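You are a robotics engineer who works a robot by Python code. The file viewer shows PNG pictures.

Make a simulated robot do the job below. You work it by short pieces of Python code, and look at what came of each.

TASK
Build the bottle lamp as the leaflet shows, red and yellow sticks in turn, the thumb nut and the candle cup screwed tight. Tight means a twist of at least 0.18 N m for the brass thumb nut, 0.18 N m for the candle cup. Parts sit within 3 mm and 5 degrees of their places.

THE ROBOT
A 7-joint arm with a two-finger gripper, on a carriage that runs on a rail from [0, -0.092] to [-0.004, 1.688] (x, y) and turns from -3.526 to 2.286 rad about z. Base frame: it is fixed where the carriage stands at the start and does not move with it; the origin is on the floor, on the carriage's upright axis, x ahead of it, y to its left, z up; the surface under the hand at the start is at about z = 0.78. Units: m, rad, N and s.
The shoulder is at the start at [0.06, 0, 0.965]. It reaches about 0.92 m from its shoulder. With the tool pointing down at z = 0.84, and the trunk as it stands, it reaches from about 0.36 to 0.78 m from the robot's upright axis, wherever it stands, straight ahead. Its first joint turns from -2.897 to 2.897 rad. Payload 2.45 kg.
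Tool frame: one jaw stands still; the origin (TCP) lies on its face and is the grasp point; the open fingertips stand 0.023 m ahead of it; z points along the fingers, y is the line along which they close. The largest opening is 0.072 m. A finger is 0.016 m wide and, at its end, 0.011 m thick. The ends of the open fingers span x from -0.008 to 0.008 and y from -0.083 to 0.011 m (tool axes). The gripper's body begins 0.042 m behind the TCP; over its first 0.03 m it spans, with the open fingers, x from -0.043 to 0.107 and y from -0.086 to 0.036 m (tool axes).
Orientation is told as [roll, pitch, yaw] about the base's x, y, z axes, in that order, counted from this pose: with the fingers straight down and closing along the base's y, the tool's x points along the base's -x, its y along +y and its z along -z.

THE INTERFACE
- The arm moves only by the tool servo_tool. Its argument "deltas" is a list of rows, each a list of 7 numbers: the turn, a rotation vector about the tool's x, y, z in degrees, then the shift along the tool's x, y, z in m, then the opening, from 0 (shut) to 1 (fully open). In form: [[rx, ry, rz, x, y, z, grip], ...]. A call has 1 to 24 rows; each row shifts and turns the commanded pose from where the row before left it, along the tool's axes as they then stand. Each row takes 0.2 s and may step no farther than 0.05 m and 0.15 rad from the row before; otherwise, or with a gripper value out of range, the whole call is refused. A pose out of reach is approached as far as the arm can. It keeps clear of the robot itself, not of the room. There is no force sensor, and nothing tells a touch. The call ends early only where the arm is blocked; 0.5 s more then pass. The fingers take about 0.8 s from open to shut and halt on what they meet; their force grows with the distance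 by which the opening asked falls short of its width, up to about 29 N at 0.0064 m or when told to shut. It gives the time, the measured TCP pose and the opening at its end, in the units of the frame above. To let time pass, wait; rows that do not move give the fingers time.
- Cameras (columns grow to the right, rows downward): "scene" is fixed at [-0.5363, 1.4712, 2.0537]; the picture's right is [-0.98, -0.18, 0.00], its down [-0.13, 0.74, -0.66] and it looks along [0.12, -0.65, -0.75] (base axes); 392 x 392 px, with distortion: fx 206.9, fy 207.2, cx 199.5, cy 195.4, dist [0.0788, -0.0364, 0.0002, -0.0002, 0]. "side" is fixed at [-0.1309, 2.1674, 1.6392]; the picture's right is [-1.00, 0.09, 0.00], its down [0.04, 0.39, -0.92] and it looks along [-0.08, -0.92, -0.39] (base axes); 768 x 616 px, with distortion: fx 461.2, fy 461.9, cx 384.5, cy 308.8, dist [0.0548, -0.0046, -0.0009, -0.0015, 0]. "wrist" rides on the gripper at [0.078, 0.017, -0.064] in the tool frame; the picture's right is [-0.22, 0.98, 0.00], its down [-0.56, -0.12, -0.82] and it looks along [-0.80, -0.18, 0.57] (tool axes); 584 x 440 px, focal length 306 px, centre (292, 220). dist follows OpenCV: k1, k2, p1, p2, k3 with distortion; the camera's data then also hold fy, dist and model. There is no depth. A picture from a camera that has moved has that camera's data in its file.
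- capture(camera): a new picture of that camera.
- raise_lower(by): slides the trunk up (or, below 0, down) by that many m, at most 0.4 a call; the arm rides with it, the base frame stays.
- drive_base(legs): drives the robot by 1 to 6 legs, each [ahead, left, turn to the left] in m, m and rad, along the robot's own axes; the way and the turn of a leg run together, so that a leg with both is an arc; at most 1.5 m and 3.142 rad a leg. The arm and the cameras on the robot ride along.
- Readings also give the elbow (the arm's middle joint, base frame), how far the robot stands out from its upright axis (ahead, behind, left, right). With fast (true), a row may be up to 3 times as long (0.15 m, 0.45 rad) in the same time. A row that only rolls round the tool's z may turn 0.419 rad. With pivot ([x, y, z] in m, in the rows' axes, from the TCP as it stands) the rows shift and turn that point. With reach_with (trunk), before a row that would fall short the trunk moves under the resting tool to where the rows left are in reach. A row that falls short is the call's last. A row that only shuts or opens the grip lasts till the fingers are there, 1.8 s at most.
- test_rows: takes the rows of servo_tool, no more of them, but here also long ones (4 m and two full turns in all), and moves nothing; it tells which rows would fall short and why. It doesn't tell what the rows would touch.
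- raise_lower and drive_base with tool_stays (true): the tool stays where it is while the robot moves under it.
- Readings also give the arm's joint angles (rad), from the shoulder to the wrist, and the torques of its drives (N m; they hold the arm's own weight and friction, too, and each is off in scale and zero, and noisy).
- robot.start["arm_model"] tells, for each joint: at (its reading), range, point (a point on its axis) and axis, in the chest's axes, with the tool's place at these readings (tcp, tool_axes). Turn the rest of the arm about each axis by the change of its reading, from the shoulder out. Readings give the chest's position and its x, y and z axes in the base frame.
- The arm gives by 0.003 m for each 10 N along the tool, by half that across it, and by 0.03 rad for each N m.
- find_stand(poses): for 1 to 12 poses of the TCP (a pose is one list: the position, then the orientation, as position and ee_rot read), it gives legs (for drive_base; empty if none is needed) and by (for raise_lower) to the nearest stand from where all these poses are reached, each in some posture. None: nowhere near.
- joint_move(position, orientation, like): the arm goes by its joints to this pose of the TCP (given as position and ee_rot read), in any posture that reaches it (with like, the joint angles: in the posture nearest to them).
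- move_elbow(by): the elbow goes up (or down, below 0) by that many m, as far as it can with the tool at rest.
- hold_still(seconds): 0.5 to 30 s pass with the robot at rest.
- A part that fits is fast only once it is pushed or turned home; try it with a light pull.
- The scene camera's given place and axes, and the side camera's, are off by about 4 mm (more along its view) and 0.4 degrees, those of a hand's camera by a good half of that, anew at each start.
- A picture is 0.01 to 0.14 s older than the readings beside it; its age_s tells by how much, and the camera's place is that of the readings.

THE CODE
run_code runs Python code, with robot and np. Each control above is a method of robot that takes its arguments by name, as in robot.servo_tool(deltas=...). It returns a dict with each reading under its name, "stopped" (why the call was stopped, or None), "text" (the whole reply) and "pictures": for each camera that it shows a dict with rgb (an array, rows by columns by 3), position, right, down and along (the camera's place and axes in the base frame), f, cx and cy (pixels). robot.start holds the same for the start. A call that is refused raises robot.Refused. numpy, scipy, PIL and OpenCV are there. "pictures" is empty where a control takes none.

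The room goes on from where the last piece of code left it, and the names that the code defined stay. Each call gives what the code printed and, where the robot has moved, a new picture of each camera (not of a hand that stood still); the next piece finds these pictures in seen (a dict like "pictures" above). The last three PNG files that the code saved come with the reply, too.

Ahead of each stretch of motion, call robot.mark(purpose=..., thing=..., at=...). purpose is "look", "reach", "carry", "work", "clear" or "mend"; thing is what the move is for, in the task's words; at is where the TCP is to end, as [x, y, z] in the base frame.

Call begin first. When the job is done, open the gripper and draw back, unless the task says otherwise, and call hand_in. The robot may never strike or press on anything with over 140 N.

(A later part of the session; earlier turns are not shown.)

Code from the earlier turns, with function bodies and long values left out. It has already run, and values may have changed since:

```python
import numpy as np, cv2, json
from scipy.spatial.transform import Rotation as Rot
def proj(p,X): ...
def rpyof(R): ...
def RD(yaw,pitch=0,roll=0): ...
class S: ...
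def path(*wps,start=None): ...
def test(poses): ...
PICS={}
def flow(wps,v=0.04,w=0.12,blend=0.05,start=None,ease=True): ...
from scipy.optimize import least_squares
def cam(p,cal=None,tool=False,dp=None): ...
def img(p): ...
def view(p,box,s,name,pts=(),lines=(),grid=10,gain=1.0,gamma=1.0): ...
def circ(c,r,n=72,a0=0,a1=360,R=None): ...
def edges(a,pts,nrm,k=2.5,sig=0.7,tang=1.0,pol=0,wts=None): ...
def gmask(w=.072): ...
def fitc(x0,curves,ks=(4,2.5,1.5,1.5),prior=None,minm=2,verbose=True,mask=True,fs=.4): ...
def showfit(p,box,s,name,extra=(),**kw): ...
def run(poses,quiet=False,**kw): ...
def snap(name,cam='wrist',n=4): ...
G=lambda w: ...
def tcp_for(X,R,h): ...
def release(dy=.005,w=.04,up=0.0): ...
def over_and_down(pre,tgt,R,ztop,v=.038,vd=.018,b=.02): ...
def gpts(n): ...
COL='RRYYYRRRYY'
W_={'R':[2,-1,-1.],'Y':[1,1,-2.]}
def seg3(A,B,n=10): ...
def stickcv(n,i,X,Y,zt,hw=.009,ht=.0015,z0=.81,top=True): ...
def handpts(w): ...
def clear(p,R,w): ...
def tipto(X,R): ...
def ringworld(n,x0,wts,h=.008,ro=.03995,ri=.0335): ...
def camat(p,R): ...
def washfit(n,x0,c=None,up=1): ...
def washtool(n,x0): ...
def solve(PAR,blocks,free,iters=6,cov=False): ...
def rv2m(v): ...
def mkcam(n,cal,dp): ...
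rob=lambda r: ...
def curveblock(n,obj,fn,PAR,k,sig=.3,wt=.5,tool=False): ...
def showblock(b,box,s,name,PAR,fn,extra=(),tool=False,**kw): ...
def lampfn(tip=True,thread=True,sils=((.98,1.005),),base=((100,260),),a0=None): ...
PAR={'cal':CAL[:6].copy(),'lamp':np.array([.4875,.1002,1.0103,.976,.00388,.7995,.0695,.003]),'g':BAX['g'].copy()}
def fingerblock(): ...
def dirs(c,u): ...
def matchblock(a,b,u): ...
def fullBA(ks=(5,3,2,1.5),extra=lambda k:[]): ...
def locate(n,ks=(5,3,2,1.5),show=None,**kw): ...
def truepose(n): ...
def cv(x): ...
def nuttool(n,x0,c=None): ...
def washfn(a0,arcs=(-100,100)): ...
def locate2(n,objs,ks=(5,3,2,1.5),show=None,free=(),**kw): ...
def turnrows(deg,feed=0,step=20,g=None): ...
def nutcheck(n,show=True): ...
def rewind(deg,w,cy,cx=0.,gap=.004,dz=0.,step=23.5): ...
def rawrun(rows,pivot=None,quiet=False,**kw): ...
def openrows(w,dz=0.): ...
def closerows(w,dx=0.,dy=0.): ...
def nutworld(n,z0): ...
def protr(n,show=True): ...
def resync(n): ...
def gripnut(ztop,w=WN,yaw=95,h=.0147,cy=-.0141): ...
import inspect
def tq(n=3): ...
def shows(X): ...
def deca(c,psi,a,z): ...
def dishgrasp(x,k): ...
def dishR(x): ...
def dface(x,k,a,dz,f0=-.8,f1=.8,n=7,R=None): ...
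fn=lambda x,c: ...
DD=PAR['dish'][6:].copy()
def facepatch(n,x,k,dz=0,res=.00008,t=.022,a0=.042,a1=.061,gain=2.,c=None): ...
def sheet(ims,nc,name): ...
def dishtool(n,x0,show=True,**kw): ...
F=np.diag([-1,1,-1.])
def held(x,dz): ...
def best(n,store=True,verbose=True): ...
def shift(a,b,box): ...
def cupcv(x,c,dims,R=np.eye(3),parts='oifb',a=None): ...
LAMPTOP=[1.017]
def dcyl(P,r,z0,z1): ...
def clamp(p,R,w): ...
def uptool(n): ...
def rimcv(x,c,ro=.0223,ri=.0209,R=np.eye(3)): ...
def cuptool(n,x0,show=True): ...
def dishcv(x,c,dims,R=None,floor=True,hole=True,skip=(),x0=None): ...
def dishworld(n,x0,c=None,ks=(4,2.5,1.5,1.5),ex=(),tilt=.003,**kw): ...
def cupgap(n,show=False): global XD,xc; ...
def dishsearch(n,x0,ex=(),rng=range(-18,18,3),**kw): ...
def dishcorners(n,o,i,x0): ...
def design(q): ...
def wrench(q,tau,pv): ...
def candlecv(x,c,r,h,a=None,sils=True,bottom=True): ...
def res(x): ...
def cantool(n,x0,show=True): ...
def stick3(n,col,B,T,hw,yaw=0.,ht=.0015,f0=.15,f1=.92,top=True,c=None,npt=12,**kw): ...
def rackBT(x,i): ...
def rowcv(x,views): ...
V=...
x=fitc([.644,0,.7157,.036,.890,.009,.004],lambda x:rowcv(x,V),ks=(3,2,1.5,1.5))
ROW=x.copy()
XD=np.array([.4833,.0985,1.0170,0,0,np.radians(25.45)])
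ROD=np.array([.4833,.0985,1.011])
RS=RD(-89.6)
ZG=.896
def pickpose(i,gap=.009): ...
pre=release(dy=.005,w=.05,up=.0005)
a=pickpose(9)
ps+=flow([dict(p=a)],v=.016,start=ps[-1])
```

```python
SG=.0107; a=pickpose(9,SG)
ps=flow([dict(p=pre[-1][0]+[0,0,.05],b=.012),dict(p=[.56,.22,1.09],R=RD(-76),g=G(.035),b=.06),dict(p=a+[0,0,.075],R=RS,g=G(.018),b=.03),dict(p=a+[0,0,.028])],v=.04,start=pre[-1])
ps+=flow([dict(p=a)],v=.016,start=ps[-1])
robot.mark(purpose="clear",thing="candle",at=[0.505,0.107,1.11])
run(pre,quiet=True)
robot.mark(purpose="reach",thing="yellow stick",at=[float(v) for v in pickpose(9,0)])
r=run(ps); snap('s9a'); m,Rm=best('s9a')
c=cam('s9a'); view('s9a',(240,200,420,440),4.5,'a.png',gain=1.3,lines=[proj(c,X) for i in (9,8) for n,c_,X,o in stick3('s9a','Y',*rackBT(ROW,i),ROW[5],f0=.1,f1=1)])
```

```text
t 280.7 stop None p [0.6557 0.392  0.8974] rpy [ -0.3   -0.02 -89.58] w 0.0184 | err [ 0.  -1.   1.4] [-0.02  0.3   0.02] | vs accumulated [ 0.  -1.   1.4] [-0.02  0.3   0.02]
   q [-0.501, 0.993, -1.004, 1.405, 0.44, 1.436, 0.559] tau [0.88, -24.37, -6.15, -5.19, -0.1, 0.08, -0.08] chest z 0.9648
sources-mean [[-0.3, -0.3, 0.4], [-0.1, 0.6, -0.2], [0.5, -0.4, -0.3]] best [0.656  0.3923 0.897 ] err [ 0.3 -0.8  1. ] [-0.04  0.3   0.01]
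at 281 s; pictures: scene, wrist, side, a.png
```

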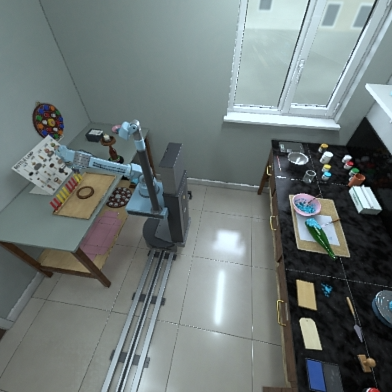

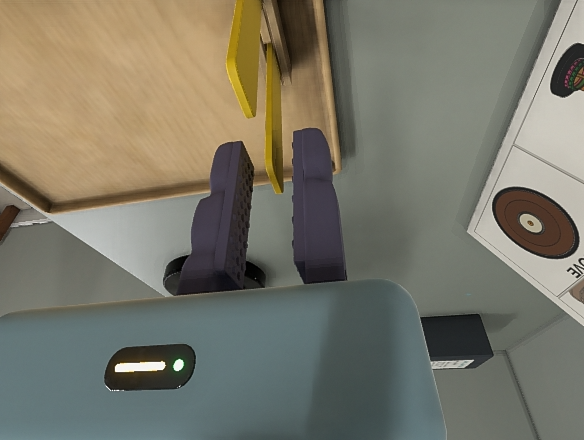

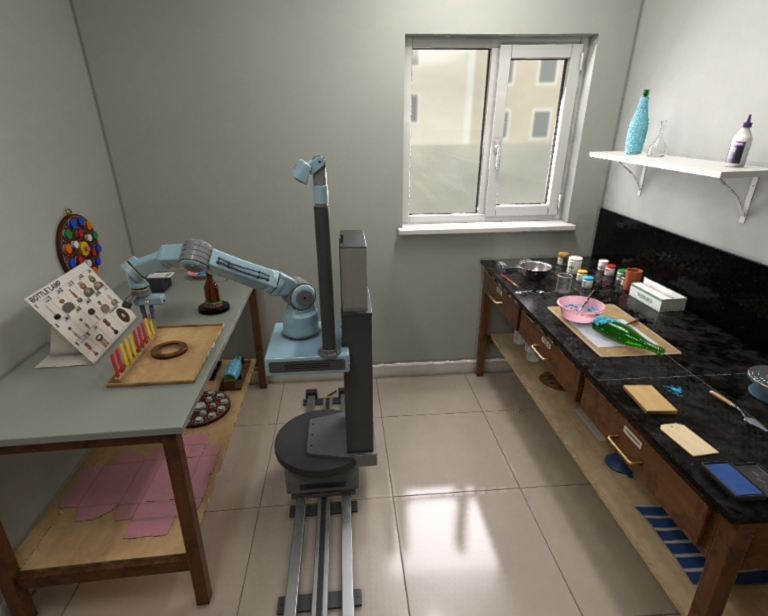

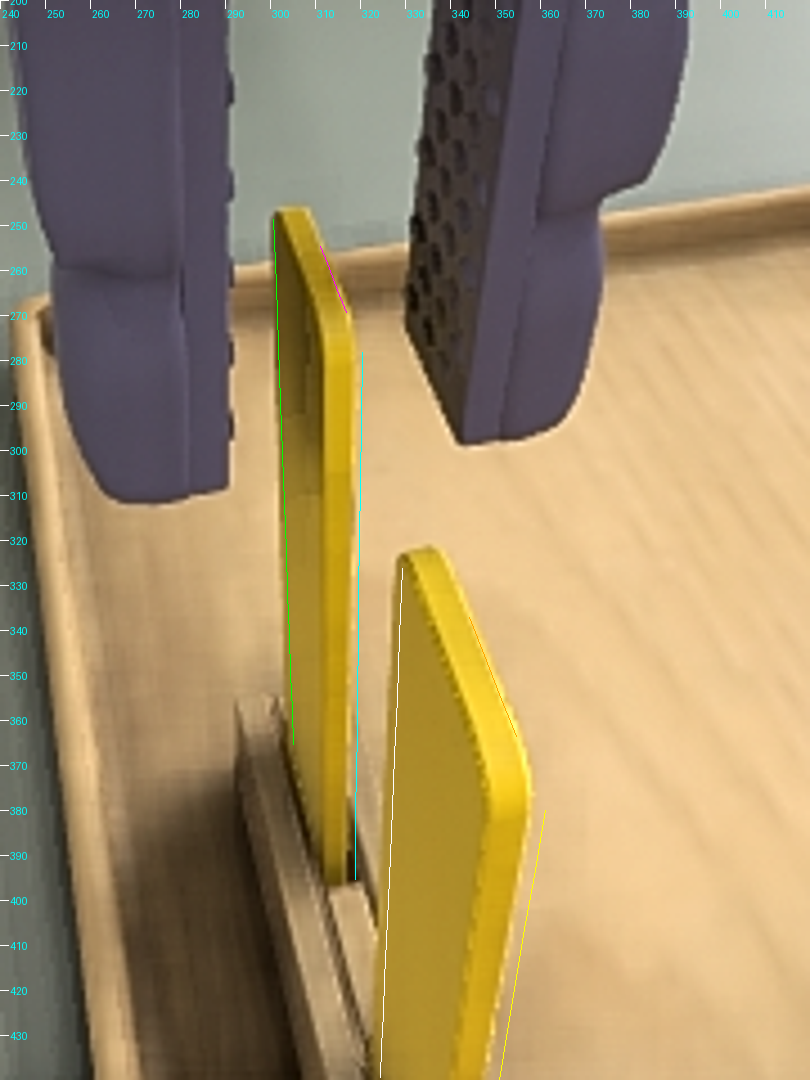

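```python
def cv(x):
    out=[]; ht,hw,zt,ln,dy=x[:5]
    for i,dx in ((9,x[5]),(8,x[6])):
        B,T=rackBT(ROW,i); B=B+[dx,dy,0]; T=np.array([B[0]+ln,B[1],zt]); f0=.15 if i==9 else .65
        L=stick3('s9a','Y',B,T,hw,yaw=np.radians(.4),ht=ht,f0=f0,f1=.95,mask=False)
        out+=[(n,c_,X,dict(mask=False,minm=4,kmax=2)) for n,c_,X,o in L]
        off=np.array([ht,hw,0]); out.append(('s9a',c,seg3(B+(T-B)*f0+off,B+(T-B)*.95+off,12),dict(mask=False,minm=2,kmax=2)))
        out.append(('s9a',c,seg3(T+[ht,-.004,0],T+[ht,.004,0],5),dict(mask=False,minm=2,kmax=2)))
    return out
x=fitc([.0011,.0085,.889,.0045,0,.0005,.0005],cv,ks=(2,1.5,1.5),prior=lambda x:[(x[1]-.0085)/.0002,x[4]/.0005,(x[2]-.889)/.0005])
showfit('s9a',(285,235,375,440),6,'a.png',gain=1.2)
view('s9a',(285,340,335,440),12,'b.png',gain=2)
```

```text
fit [  1.1    9.18 889.13   3.86  -2.51   0.56   0.51] sd [0.02 0.07 0.25 0.11 0.19 0.09 0.13] n [11, 12, 4, 12, 5, 12, 12, 4, 12, 5] med 0.19
at 281 s; pictures: a.png, b.png
```

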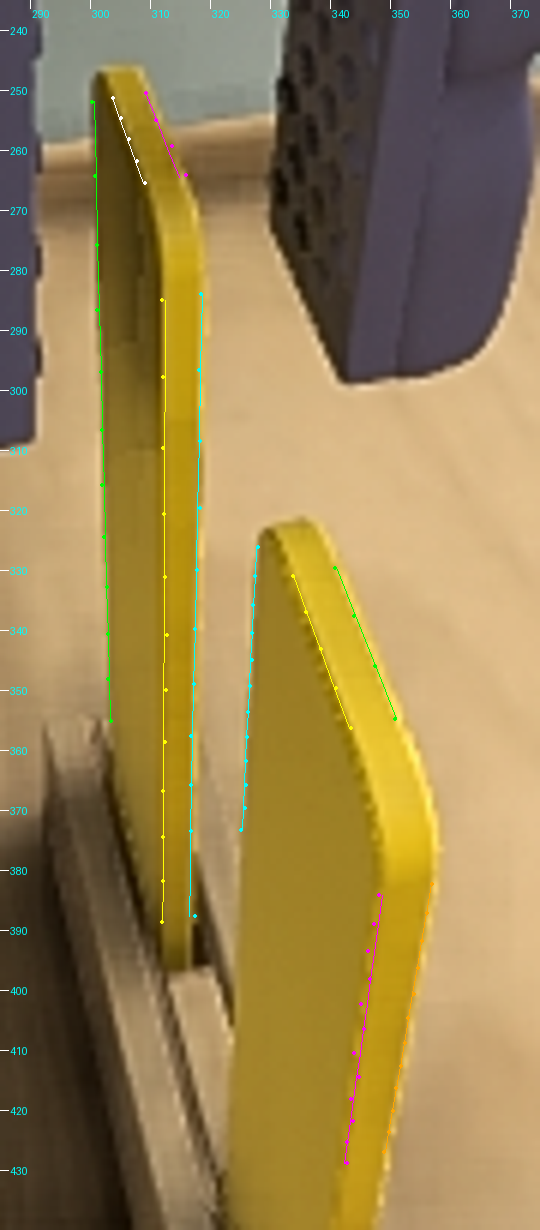

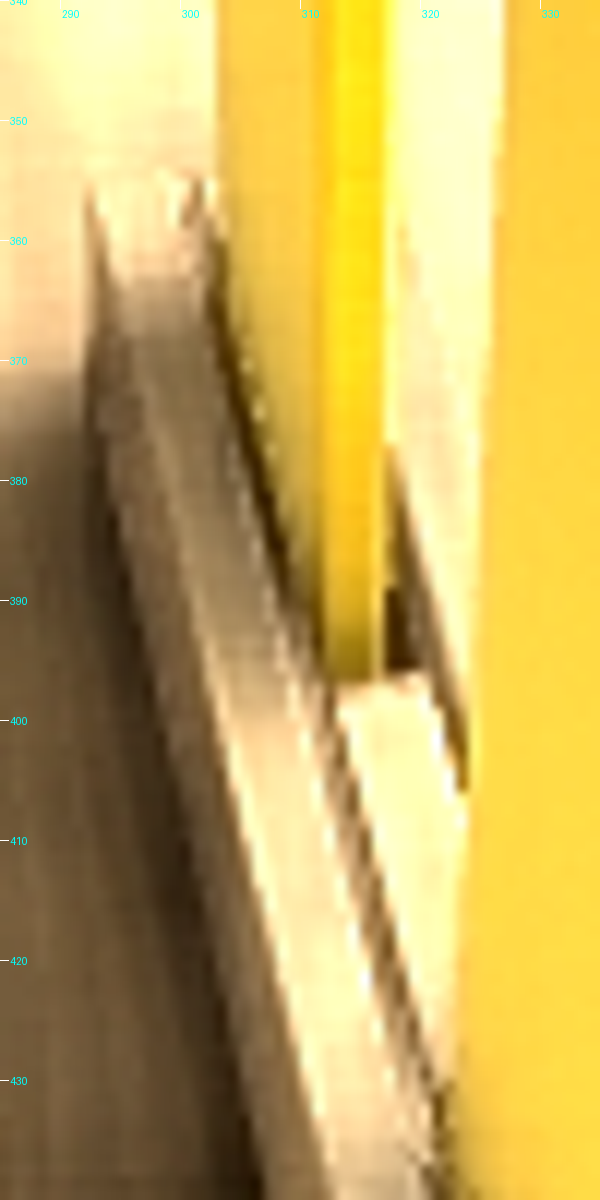

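```python
def closestick(d=.0102,start=None):
    st=start or (S.p,S.R,S.g)
    return path(dict(p=st[0]+st[1]@[0,-d,0],g=G(.0075),n=2),dict(g=0.,n=1),dict(n=1),start=st)
r=run(closestick()); snap('s9b'); m,Rm=best('s9b')
c=uptool('s9b'); 
view('s9b',(260,220,370,440),5,'a.png',gain=1.3,lines=[proj(c,X) for n,c_,X,o in stick3('s9b','Y',[0,-.0009,-.108],[0,-.0009,-.008],.009,yaw=np.pi/2,ht=.0011,f0=0,f1=1,c=c)])
```

```text
t 282.0 stop None p [0.6469 0.3927 0.8954] rpy [ -0.3   -0.04 -89.59] w 0.0028 | err [ 1.4 -0.3 -0.6] [-0.05  0.29  0.01] | vs accumulated [ 1.4 -0.3 -0.6] [-0.05  0.29  0.01]
   q [-0.518, 0.976, -1.005, 1.452, 0.449, 1.41, 0.552] tau [0.69, -23.99, -6.6, -5.75, -0.09, 0.01, -0.06] chest z 0.9648
sources-mean [[0.2, 0.2, -0.3], [-0.1, -0.4, 0.2], [-0.1, 0.3, 0.1]] best [0.6468 0.3925 0.8956] err [ 1.3 -0.5 -0.4] [-0.02  0.31  0.01]
at 282 s; pictures: scene, wrist, side, a.png
```

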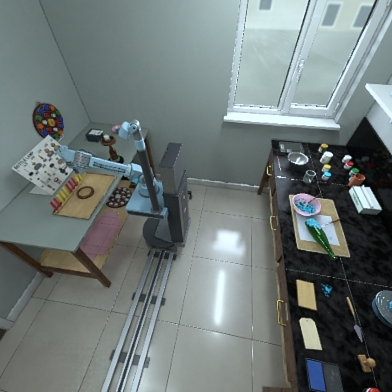

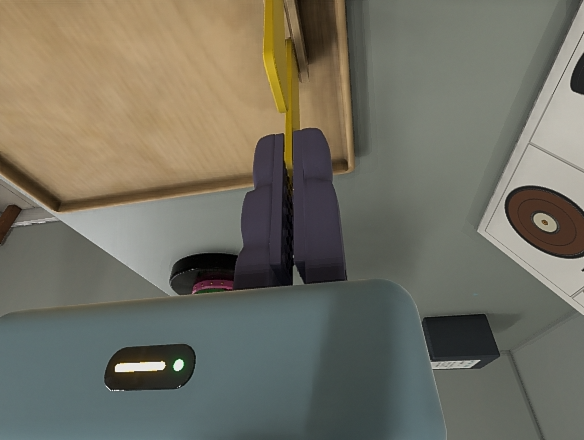

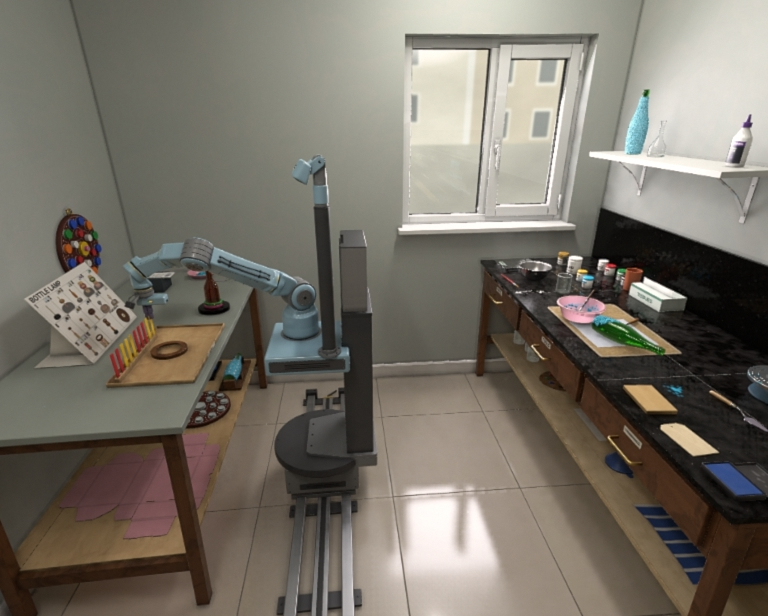

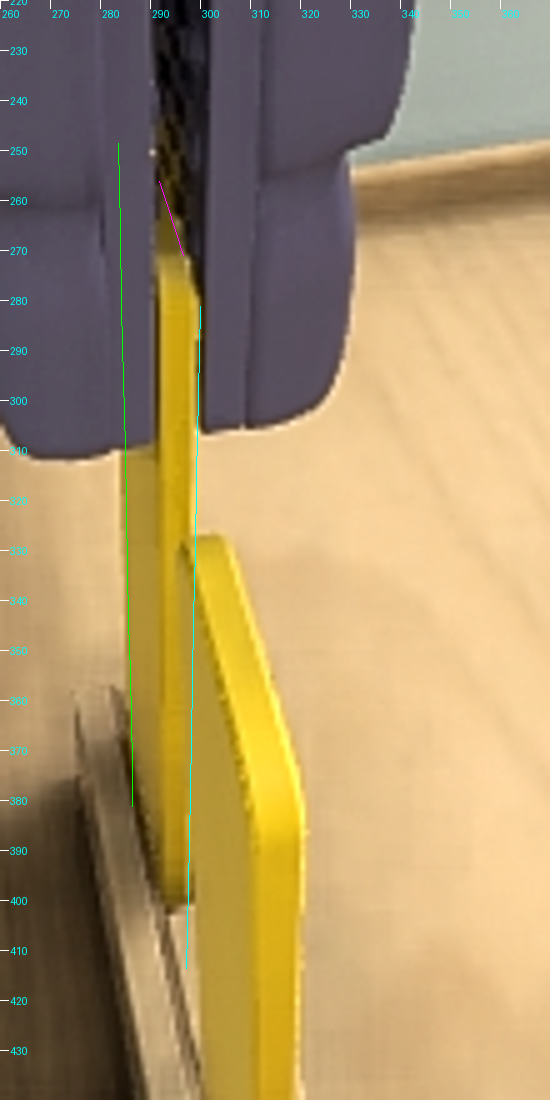

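```python
AS=.0515; HS=np.array([0,-.001,.107]); PLACED={}; INRACK=set(range(9))
def slot(k,x=None):
    x=XD if x is None else x; th=x[5]+np.radians(36*k); n=np.array([np.cos(th),np.sin(th),0]); return np.array(x[:3])+n*AS,n,np.degrees(th)
def stickpts(B,T,n,m=12):
    t=np.array([-n[1],n[0],0]); return np.vstack([seg3(B+t*s_,T+t*s_,m) for s_ in (-.009,0,.009)])
from scipy.spatial import cKDTree
def obstacles():
    P=[stickpts(*rackBT(ROW,i),[1,0,0],30) for i in INRACK]
    for k in PLACED: c_,n,_=slot(k); P.append(stickpts(c_,c_+[0,0,.085],n,30))
    return cKDTree(np.vstack(P)) if P else None
def densify(ps,start,n=4):
    out=[];prev=start
    for q in ps:
        rv=Rot.from_matrix(q[1]@prev[1].T).as_rotvec()
        out+=[(prev[0]+(q[0]-prev[0])*t,Rot.from_rotvec(rv*t).as_matrix()@prev[1],q[2]) for t in np.arange(1,n+1)/n]; prev=q
    return out
def clearance(ps,start,carry=True):
    tr=obstacles(); out=[]
    for p,R,g in densify(ps,start):
        P=p+handpts(g*.072)@R.T
        if carry: P=np.vstack([P,p+stickpts(HS,HS-[0,0,.085],[0,1,0])@R.T])
        out.append((tr.query(P)[0].min() if tr else 1,min(dcyl(P,.0225,1,1.03),dcyl(P,.019,1,1.05),dcyl(P,.005,1,1.071)),dcyl(P,.061,.99,1.017)))
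    return np.array(out)
def slotpose(k,inside,dz,h=None,x=None):
    c_,n,th=slot(k,x); R=RD(th-270 if inside else th-90); return tcp_for(c_+[0,0,dz],R,HS if h is None else h),R
def carrypath(k,inside,zt,hov=.006,app=None,side=0.,start=None):
    st=start or (S.p,S.R,S.g); tgt,R=slotpose(k,inside,hov)
    y0=-89.6; y1=(np.degrees(rpyof(R))[2]+260)%360-260
    d=st[0]-tgt; d[2]=0; d/=np.linalg.norm(d)
    if app is not None: d=np.array([np.cos(np.radians(app)),np.sin(np.radians(app)),0])
    top=np.array([tgt[0],tgt[1],zt+HS[2]]); c_,n,_=slot(k)
    L=max(.05,.085-(c_-XD[:3])@d); mid=top+d*L+[0,0,.002]
    w=[dict(p=st[0]+[0,0,.045],b=.012)]
    if side: w=[dict(p=st[0]+[0,0,.035],b=.01),dict(p=st[0]+[-side,0,.075],b=.015)]
    w+=[dict(p=mid,R=RD(y0+(y1-y0)*.9),b=.045)]
    b=min(.02,(top[2]-tgt[2])*.55)
    a=flow([dict(p=st[0]+[0,0,.012])],v=.02,start=st,ease=False)
    a+=flow(w+[dict(p=top,R=R,b=b),dict(p=tgt+[0,0,.004])],v=.042,w=.135,start=a[-1])
    return a+[(tgt,R,st[2])]
ps=carrypath(6,True,1.09); cl=clearance(ps,(S.p,S.R,S.g)); print(len(ps),(cl.reshape(-1,4,3).min(1)*1000).round(0).T); test(ps)
for p,R,g in ps: print((p+R@HS).round(3),np.degrees(rpyof(R))[2].round(0))
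```

```text
17 [[ 18.  18.  23.  46.  76. 110. 149. 189. 229. 271. 312. 353. 390. 425. 442. 435. 434.]
 [259. 258. 232. 196. 165. 138. 122. 114. 114.  93.  68.  38.  20.  21.  32.  29.  29.]
 [220. 220. 193. 158. 131. 117. 116. 106.  80.  68.  66.  70.  74.  70.  31.  10.   6.]]
every row is in reach
[0.645 0.393 0.801] -90.0
[0.645 0.393 0.822] -90.0
[0.634 0.375 0.856] -85.0
[0.621 0.349 0.885] -79.0
[0.607 0.324 0.915] -72.0
[0.593 0.299 0.945] -66.0
[0.579 0.273 0.974] -60.0
[0.565 0.248 1.004] -53.0
[0.551 0.223 1.034] -47.0
[0.538 0.197 1.063] -41.0
[0.521 0.167 1.085] -35.0
[0.502 0.131 1.091] -33.0
[0.482 0.095 1.091] -31.0
[0.462 0.059 1.087] -29.0
[0.459 0.053 1.048] -29.0
[0.459 0.053 1.027] -29.0
[0.459 0.053 1.023] -29.0
at 282 s; pictures: scene, wrist, side
```

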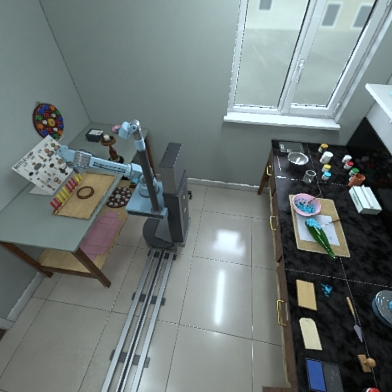

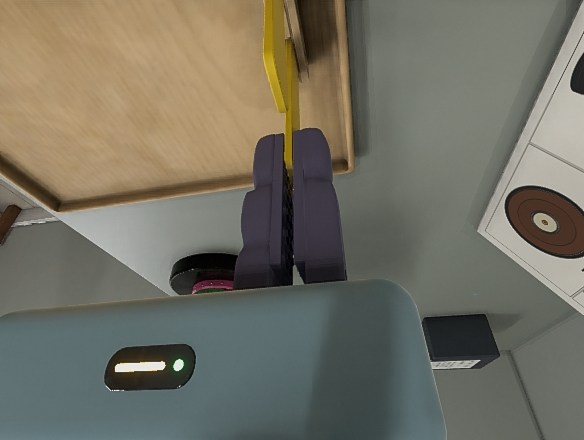

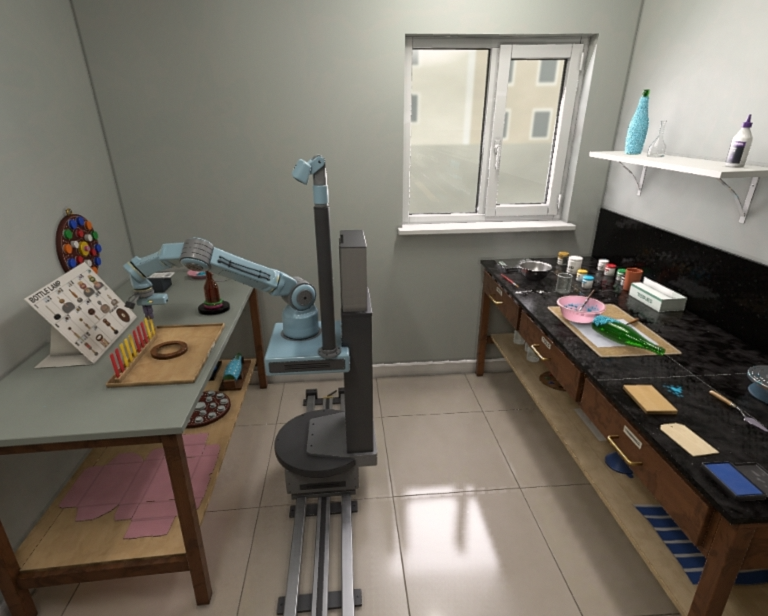

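```python
src=inspect.getsource(carrypath).replace("[0,0,.045],b=.012","[0,0,.052],b=.012"); exec(src); CARRYSRC=src
ps=carrypath(6,True,1.09,hov=.007)
robot.mark(purpose="carry",thing="yellow stick",at=[float(v) for v in ps[-1][0]-[0,0,.022]])
r=run(ps); snap('s9c'); m,Rm=best('s9c'); c=cam('s9c')
view('s9c',(130,290,350,440),6,'a.png',gain=1.5,lines=[proj(c,X) for X,o in dishcv(XD,c,DD,hole=False,floor=False)]+[proj(c,X) for n,c_,X,o in stick3('s9c','Y',m+Rm@HS,m+Rm@(HS-[0,0,.1]),.009,yaw=np.radians(61.4),ht=.0011,f0=0,f1=1)])
```

```text
t 285.8 stop None p [0.4604 0.0529 1.132 ] rpy [  0.12   0.03 -28.52] w 0.0028 | err [ 1.2 -1.3  1. ] [ 0.12 -0.03  0.03] | vs accumulated [ 1.2 -1.3  1. ] [ 0.12 -0.03  0.03]
   q [0.272, 0.513, -0.747, 1.267, -0.218, 1.796, -1.045] tau [0.41, -18.97, -2.68, -7.73, -0.22, 0.06, -0.01] chest z 0.9637
sources-mean [[0.1, -0.7, -0.1], [0.1, 0.2, -0.0], [-0.3, 0.7, 0.2]] best [0.4603 0.0536 1.1321] err [ 1.1 -0.5  1.1] [ 0.08 -0.03  0.07]
at 286 s; pictures: scene, wrist, side, a.png
```

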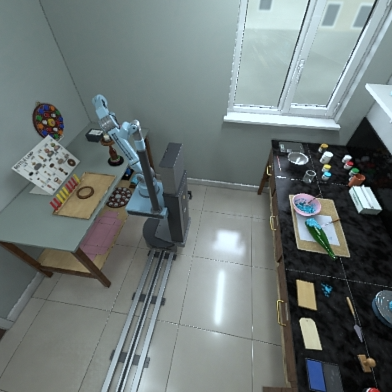

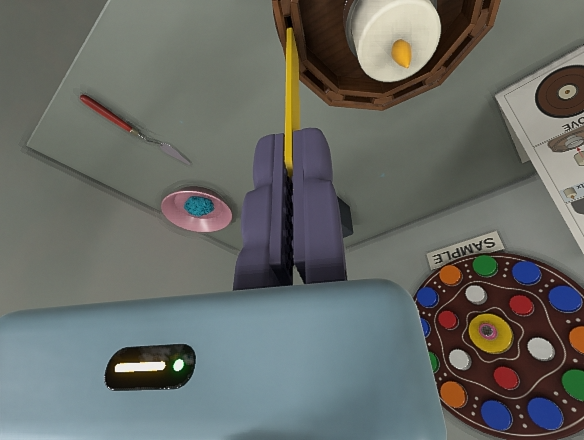

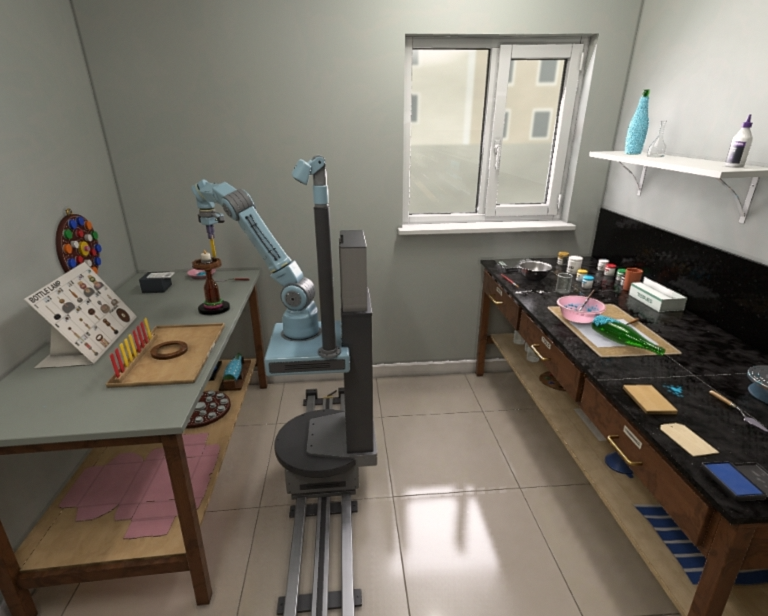

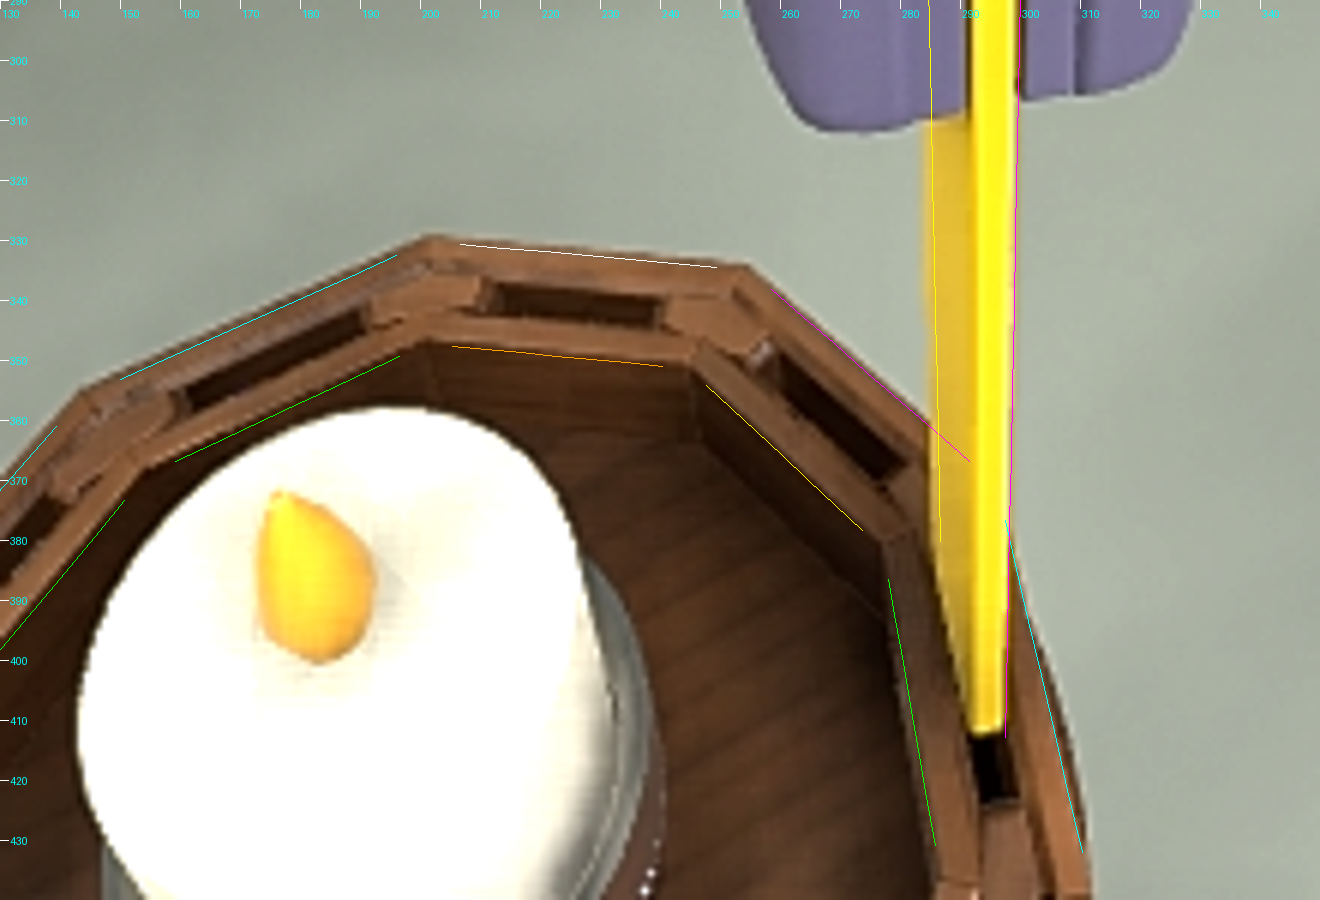

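```python
from scipy.ndimage import binary_dilation
def occl(n,c,grow=2):
    a=cv2.GaussianBlur(img(n).astype(np.float32),(0,0),.7); R_,G_,B_=a[...,0],a[...,1],a[...,2]
    yel=(G_>.68*R_)&(B_<.45*G_)&(R_>60); red=(G_<.36*R_)&(R_>55)
    M=(yel|red).astype(np.uint8)
    for r_,z0,z1 in ((.0228,-.002,.012),(.0195,0,.033),(.005,.033,.054)):
        uv=proj(c,np.vstack([circ(XD[:3]+[0,0,z],r_,24) for z in (z0,z1)])); cv2.fillConvexPoly(M,cv2.convexHull(uv.astype(np.int32)),1)
    return binary_dilation(M,iterations=grow)|(gmask(PICS[n]['w'])==0)
def dishloc(n,ks=(4,2.5,1.5,1.5),sz=.0004,sp=.004,verbose=True):
    c=cam(n); M=occl(n,c); x=XD.copy()
    def vis(X):
        uv=proj(c,X); ii=np.clip(uv.astype(int),0,[583,439]); return ~M[ii[:,1],ii[:,0]]&(uv[:,0]>2)&(uv[:,0]<582)&(uv[:,1]>2)&(uv[:,1]<437)
    full=lambda p:np.array([p[0],p[1],p[2],0,0,p[3]]); p=x[[0,1,2,5]]
    cvs=lambda p:[X for X,o in dishcv(full(p),c,DD,hole=False,floor=False,x0=XD)]
    for k in ks:
        obs=[]
        for X in cvs(p):
            uv=proj(c,X); t=np.gradient(uv,axis=0); t/=np.linalg.norm(t,axis=1)[:,None]; nn=np.stack([-t[:,1],t[:,0]],1)
            e,mm,ok=edges(img(n),uv,nn,k=k); obs.append((e,nn,ok&(mm>1.5)&vis(X)))
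        f=lambda p:np.concatenate([(((proj(c,X)-e)*nn).sum(1))[ok] for X,(e,nn,ok) in zip(cvs(p),obs)]+[[(p[2]-XD[2])/sz*.6,(p[3]-XD[5])/sp*.6]])
        s=least_squares(f,p,x_scale=1e-3,loss='cauchy',f_scale=.5); p=s.x
    dishloc.obs=obs; dishloc.cur=cvs(p)
    if verbose: print('dish',(p[:3]*1000).round(2),np.degrees(p[3]).round(2),'n',sum(o[2].sum() for o in obs),'med',np.median(np.abs(s.fun)).round(2))
    return full(p)
HW,HT,RC=.009,.0011,.003
def heldcv(x,zb,col,c,n):
    """x: bottom (x,y), top y in the upright tool frame"""
    B=np.array([x[0],x[1],-zb]); T=np.array([x[3],x[2],-.008]); ax=T-B; o=dict(wts=W_[col],minm=8,mask=False); L=[]
    L.append((seg3(B+ax*.08+[HW,HT,0],B+ax*.42+[HW,HT,0],10),o))      # far edge
    L.append((seg3(B+ax*.08+[-HW,-HT,0],B+ax*.8+[-HW,-HT,0],14),o))   # near edge
    q=B+[-HW+RC*(1-.92),0,RC*(1-.39)]
    L.append((seg3(q+[0,-.0004,0],q+[0,.0004,0],3),dict(o,tang=.3,kmax=6)))
    return [(n,c,X,o) for X,o in L]
def heldfit(n,col,zb,x0=(0,-.0009,-.0009,0)):
    c=uptool(n); x0=np.array(x0,float)
    x=fitc(x0,lambda x:heldcv(x,zb,col,c,n),ks=(6,2,1.5),prior=lambda x:[(x[2]+.0009)/.0005*.3,(x[3]-x[0])/.001*.3],verbose=False)
    print('stick bottom (upright tool)',(x*1000).round(2),[int(o[2].sum()) for o in fitc.obs]); return x
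def measure(n,k,col,zb,show=True):
    m,Rm=truepose(n); xd=dishloc(n); xs=heldfit(n,col,zb); h=F@np.array([xs[0],xs[1],-zb]); B=m+Rm@h
    c_,nn,th=slot(k,xd); tt=np.array([-nn[1],nn[0],0]); d=B-c_
    yawerr=(np.degrees(rpyof(Rm))[2]-th+90+90)%180-90
    print('offset radial %.2f tang %.2f up %.2f yaw %.2f'%(d@nn*1000,d@tt*1000,d[2]*1000,yawerr))
    if show:
        c=cam(n); u=proj(c,xd[:3]); x0=int(min(u[0]-60,255)) if u[0]<290 else 255
        L=[proj(c,X) for X in dishloc.cur]+[proj(q[1],q[2]) for q in fitc.cur]+[proj(c,np.array([c_+nn*a+tt*b for a,b in ((-.00175,-.0093),(.00175,-.0093),(.00175,.0093),(-.00175,.0093),(-.00175,-.0093))]))]
        view(n,(x0,295,x0+215,440),6,'a.png',gain=1.5,lines=L,pts=[e[ok] for e,_,ok in dishloc.obs+fitc.obs])
    return d,xd,h
d,xd,h=measure('s9c',6,'Y',.1066)
```

```text
dish [ 482.83   98.7  1018.76] 25.46 n 64 med 0.1
stick bottom (upright tool) [-0.58 -0.26 -0.61 -0.88] [10, 14, 3]
offset radial -1.01 tang 1.13 up 6.77 yaw 0.06
at 286 s; pictures: a.png
```

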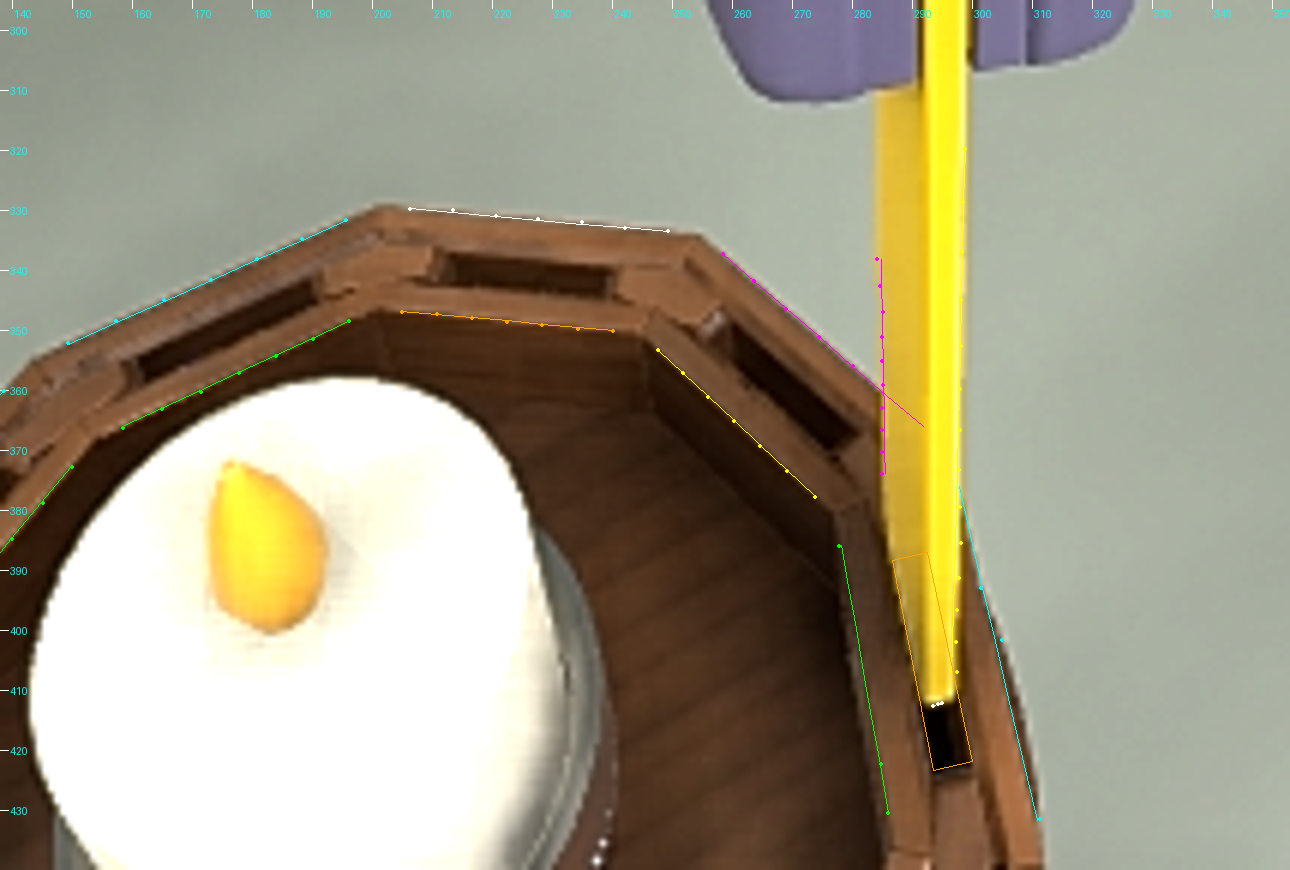

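```python
cor=-.7*np.array([d[0],d[1],0])
ps=path(dict(p=S.p+cor+[0,0,-.004],n=1),dict(p=S.p+cor+[0,0,-.013],n=2))
r=run(ps); snap('s9d'); best('s9d')
def measure2(n,k,h,show=True):
    m,Rm=truepose(n); xd=dishloc(n); B=m+Rm@h; c_,nn,th=slot(k,xd); tt=np.array([-nn[1],nn[0],0]); d=B-c_
    print('offset radial %.2f tang %.2f up %.2f (by pose %.2f)'%(d@nn*1000,d@tt*1000,d[2]*1000,(B[2]-XD[2])*1000))
    if show:
        c=cam(n); u=proj(c,xd[:3]); x0=int(min(u[0]-60,255)) if u[0]<290 else 255
        L=[proj(c,X) for X in dishloc.cur]+[proj(c,X) for _,_,X,o in stick3(n,'Y',B,m+Rm@[h[0],-.0007,.008],HW,yaw=np.radians(th),ht=HT,f0=0,f1=1)]
        view(n,(x0,260,x0+215,440),5,'a.png',gain=1.5,lines=L)
    return d,xd
d,xd=measure2('s9d',6,h)
```

```text
t 286.9 stop None p [0.459  0.0536 1.1196] rpy [  0.05   0.01 -28.66] w 0.0028 | err [ 0.8 -0.3  1.6] [ 0.04 -0.02 -0.11] | vs accumulated [ 0.8 -0.3  1.6] [ 0.04 -0.02 -0.11]
   q [0.264, 0.511, -0.747, 1.309, -0.195, 1.745, -1.026] tau [0.81, -19.52, -2.49, -7.37, -0.07, -0.1, -0.05] chest z 0.9636
sources-mean [[0.6, -0.6, -0.3], [-0.6, 0.0, -0.0], [0.0, 0.8, 0.4]] best [0.4583 0.0542 1.1199] err [0.2 0.3 1.9] [ 0.03 -0.03 -0.07]
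dish [ 482.53   98.4  1018.44] 25.47 n 65 med 0.13
offset radial -0.91 tang -0.70 up -5.13 (by pose -3.69)
at 287 s; pictures: scene, wrist, side, a.png
```

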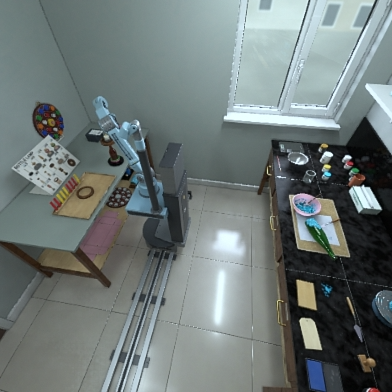

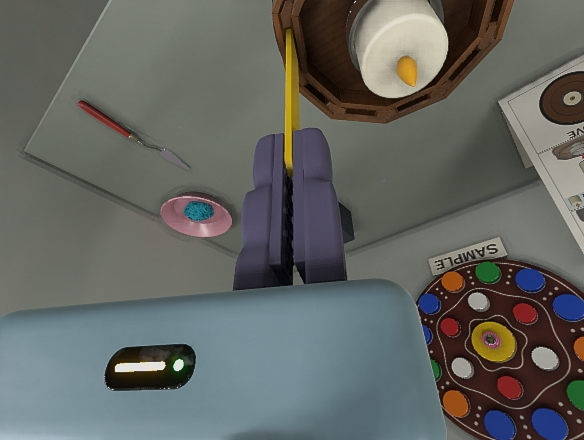

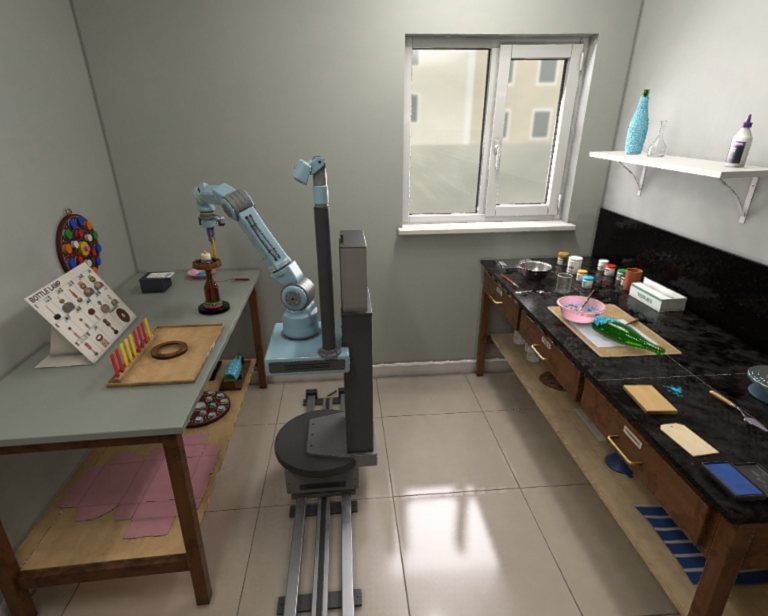

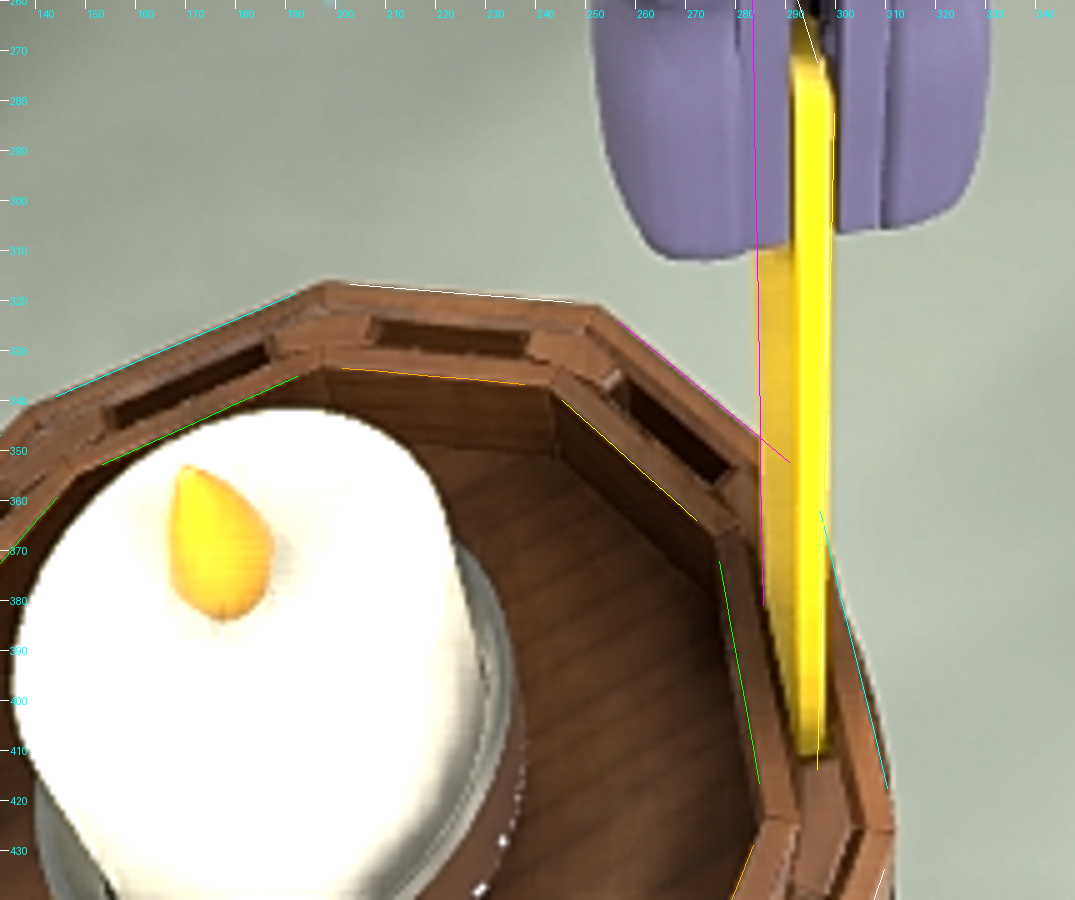

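```python
c_,nn,th=slot(6); cor=nn*.0006
ps=path(dict(p=S.p+cor+[0,0,-.009],n=2),dict(p=S.p+cor+[0,0,-.0135],n=2))
r=run(ps); snap('s9e'); best('s9e'); d,xd=measure2('s9e',6,h)
```

```text
t 288.2 stop None p [0.4589 0.0536 1.1112] rpy [  0.03  -0.27 -28.54] w 0.0028 | err [1.1 0.2 6.7] [-0.1  -0.25  0.01] | vs accumulated [1.1 0.2 6.7] [-0.1  -0.25  0.01]
   q [0.262, 0.513, -0.745, 1.333, -0.175, 1.707, -1.014] tau [0.29, -12.14, -1.19, -3.56, -0.32, -0.14, 0.0] chest z 0.9638
sources-mean [[0.3, -0.8, -0.8], [-0.4, 0.9, 0.9], [0.0, -0.2, -0.2]] best [0.4586 0.0544 1.1119] err [0.7 1.  7.4] [-0.09 -0.23  0.03]
dish [ 483.11   98.75 1018.17] 25.5 n 67 med 0.1
offset radial -0.59 tang -0.51 up -12.86 (by pose -11.68)
at 288 s; pictures: scene, wrist, side, a.png
```

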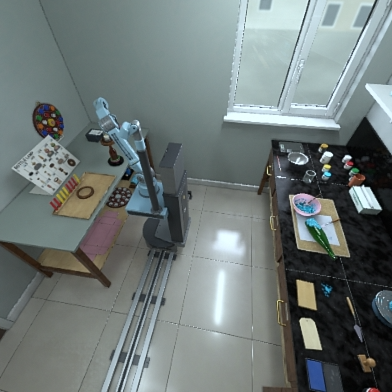

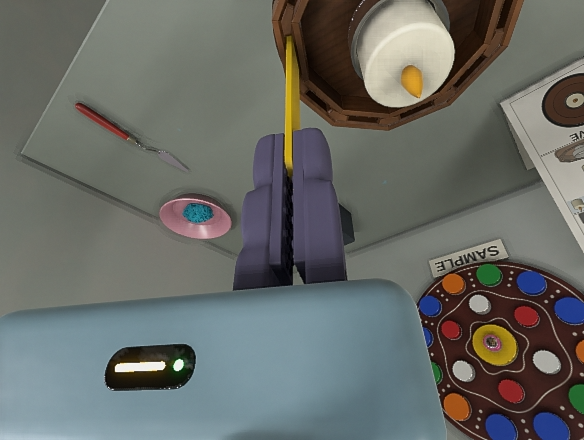

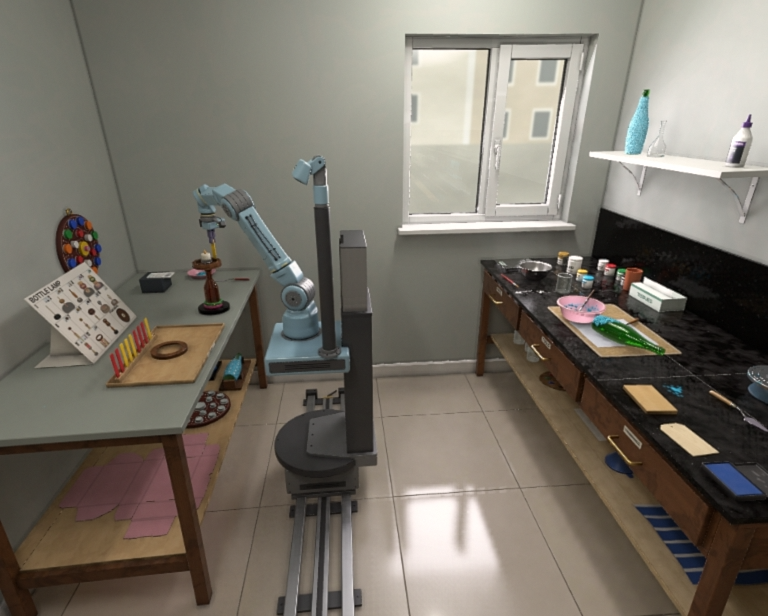

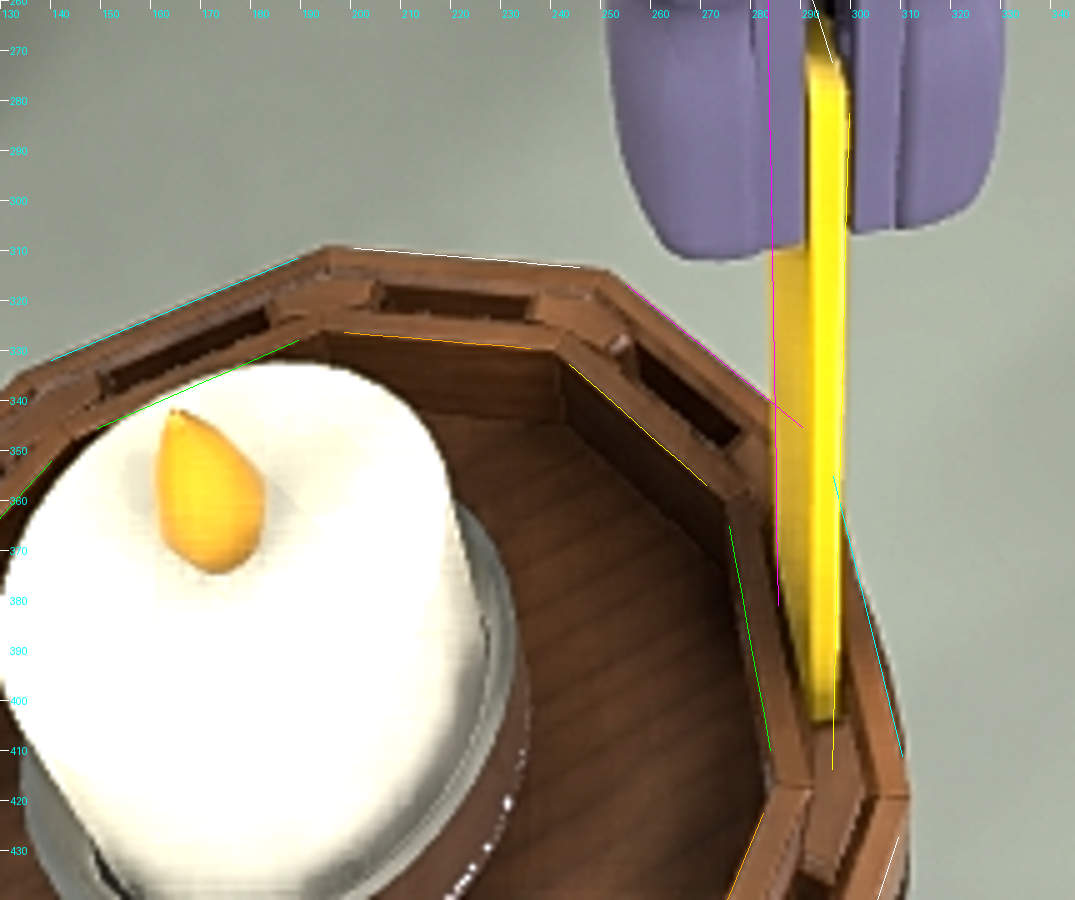

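```python
robot.mark(purpose="work",thing="yellow stick",at=[float(v) for v in S.p+[0,0,.01]])
r=run(path(dict(p=S.p+[0,0,.0100],n=3))); snap('s9f'); best('s9f'); d,xd=measure2('s9f',6,h)
print([robot.hold_still(seconds=.5)['joint torques'][1:4:2] for i in range(1)])
```

```text
t 289.1 stop None p [0.4589 0.0531 1.1155] rpy [ -0.15   0.25 -28.55] w 0.0028 | err [ 1.1 -0.3  1. ] [-0.01  0.29 -0.  ] | vs accumulated [ 1.1 -0.3  1. ] [-0.01  0.29 -0.  ]
   q [0.267, 0.517, -0.744, 1.312, -0.195, 1.737, -1.021] tau [0.52, -19.69, -3.02, -7.77, -0.12, -0.09, -0.01] chest z 0.9636
sources-mean [[-0.1, -0.2, -0.2], [0.4, 0.2, -0.2], [-0.4, 0.0, 0.5]] best [0.459  0.0533 1.1157] err [ 1.1 -0.1  1.2] [-0.01  0.33 -0.01]
dish [ 482.85   98.59 1018.22] 25.52 n 68 med 0.11
offset radial 0.26 tang -0.49 up -9.11 (by pose -7.89)
[[-18.89, -7.55]]
at 290 s; pictures: scene, wrist, side, a.png
```

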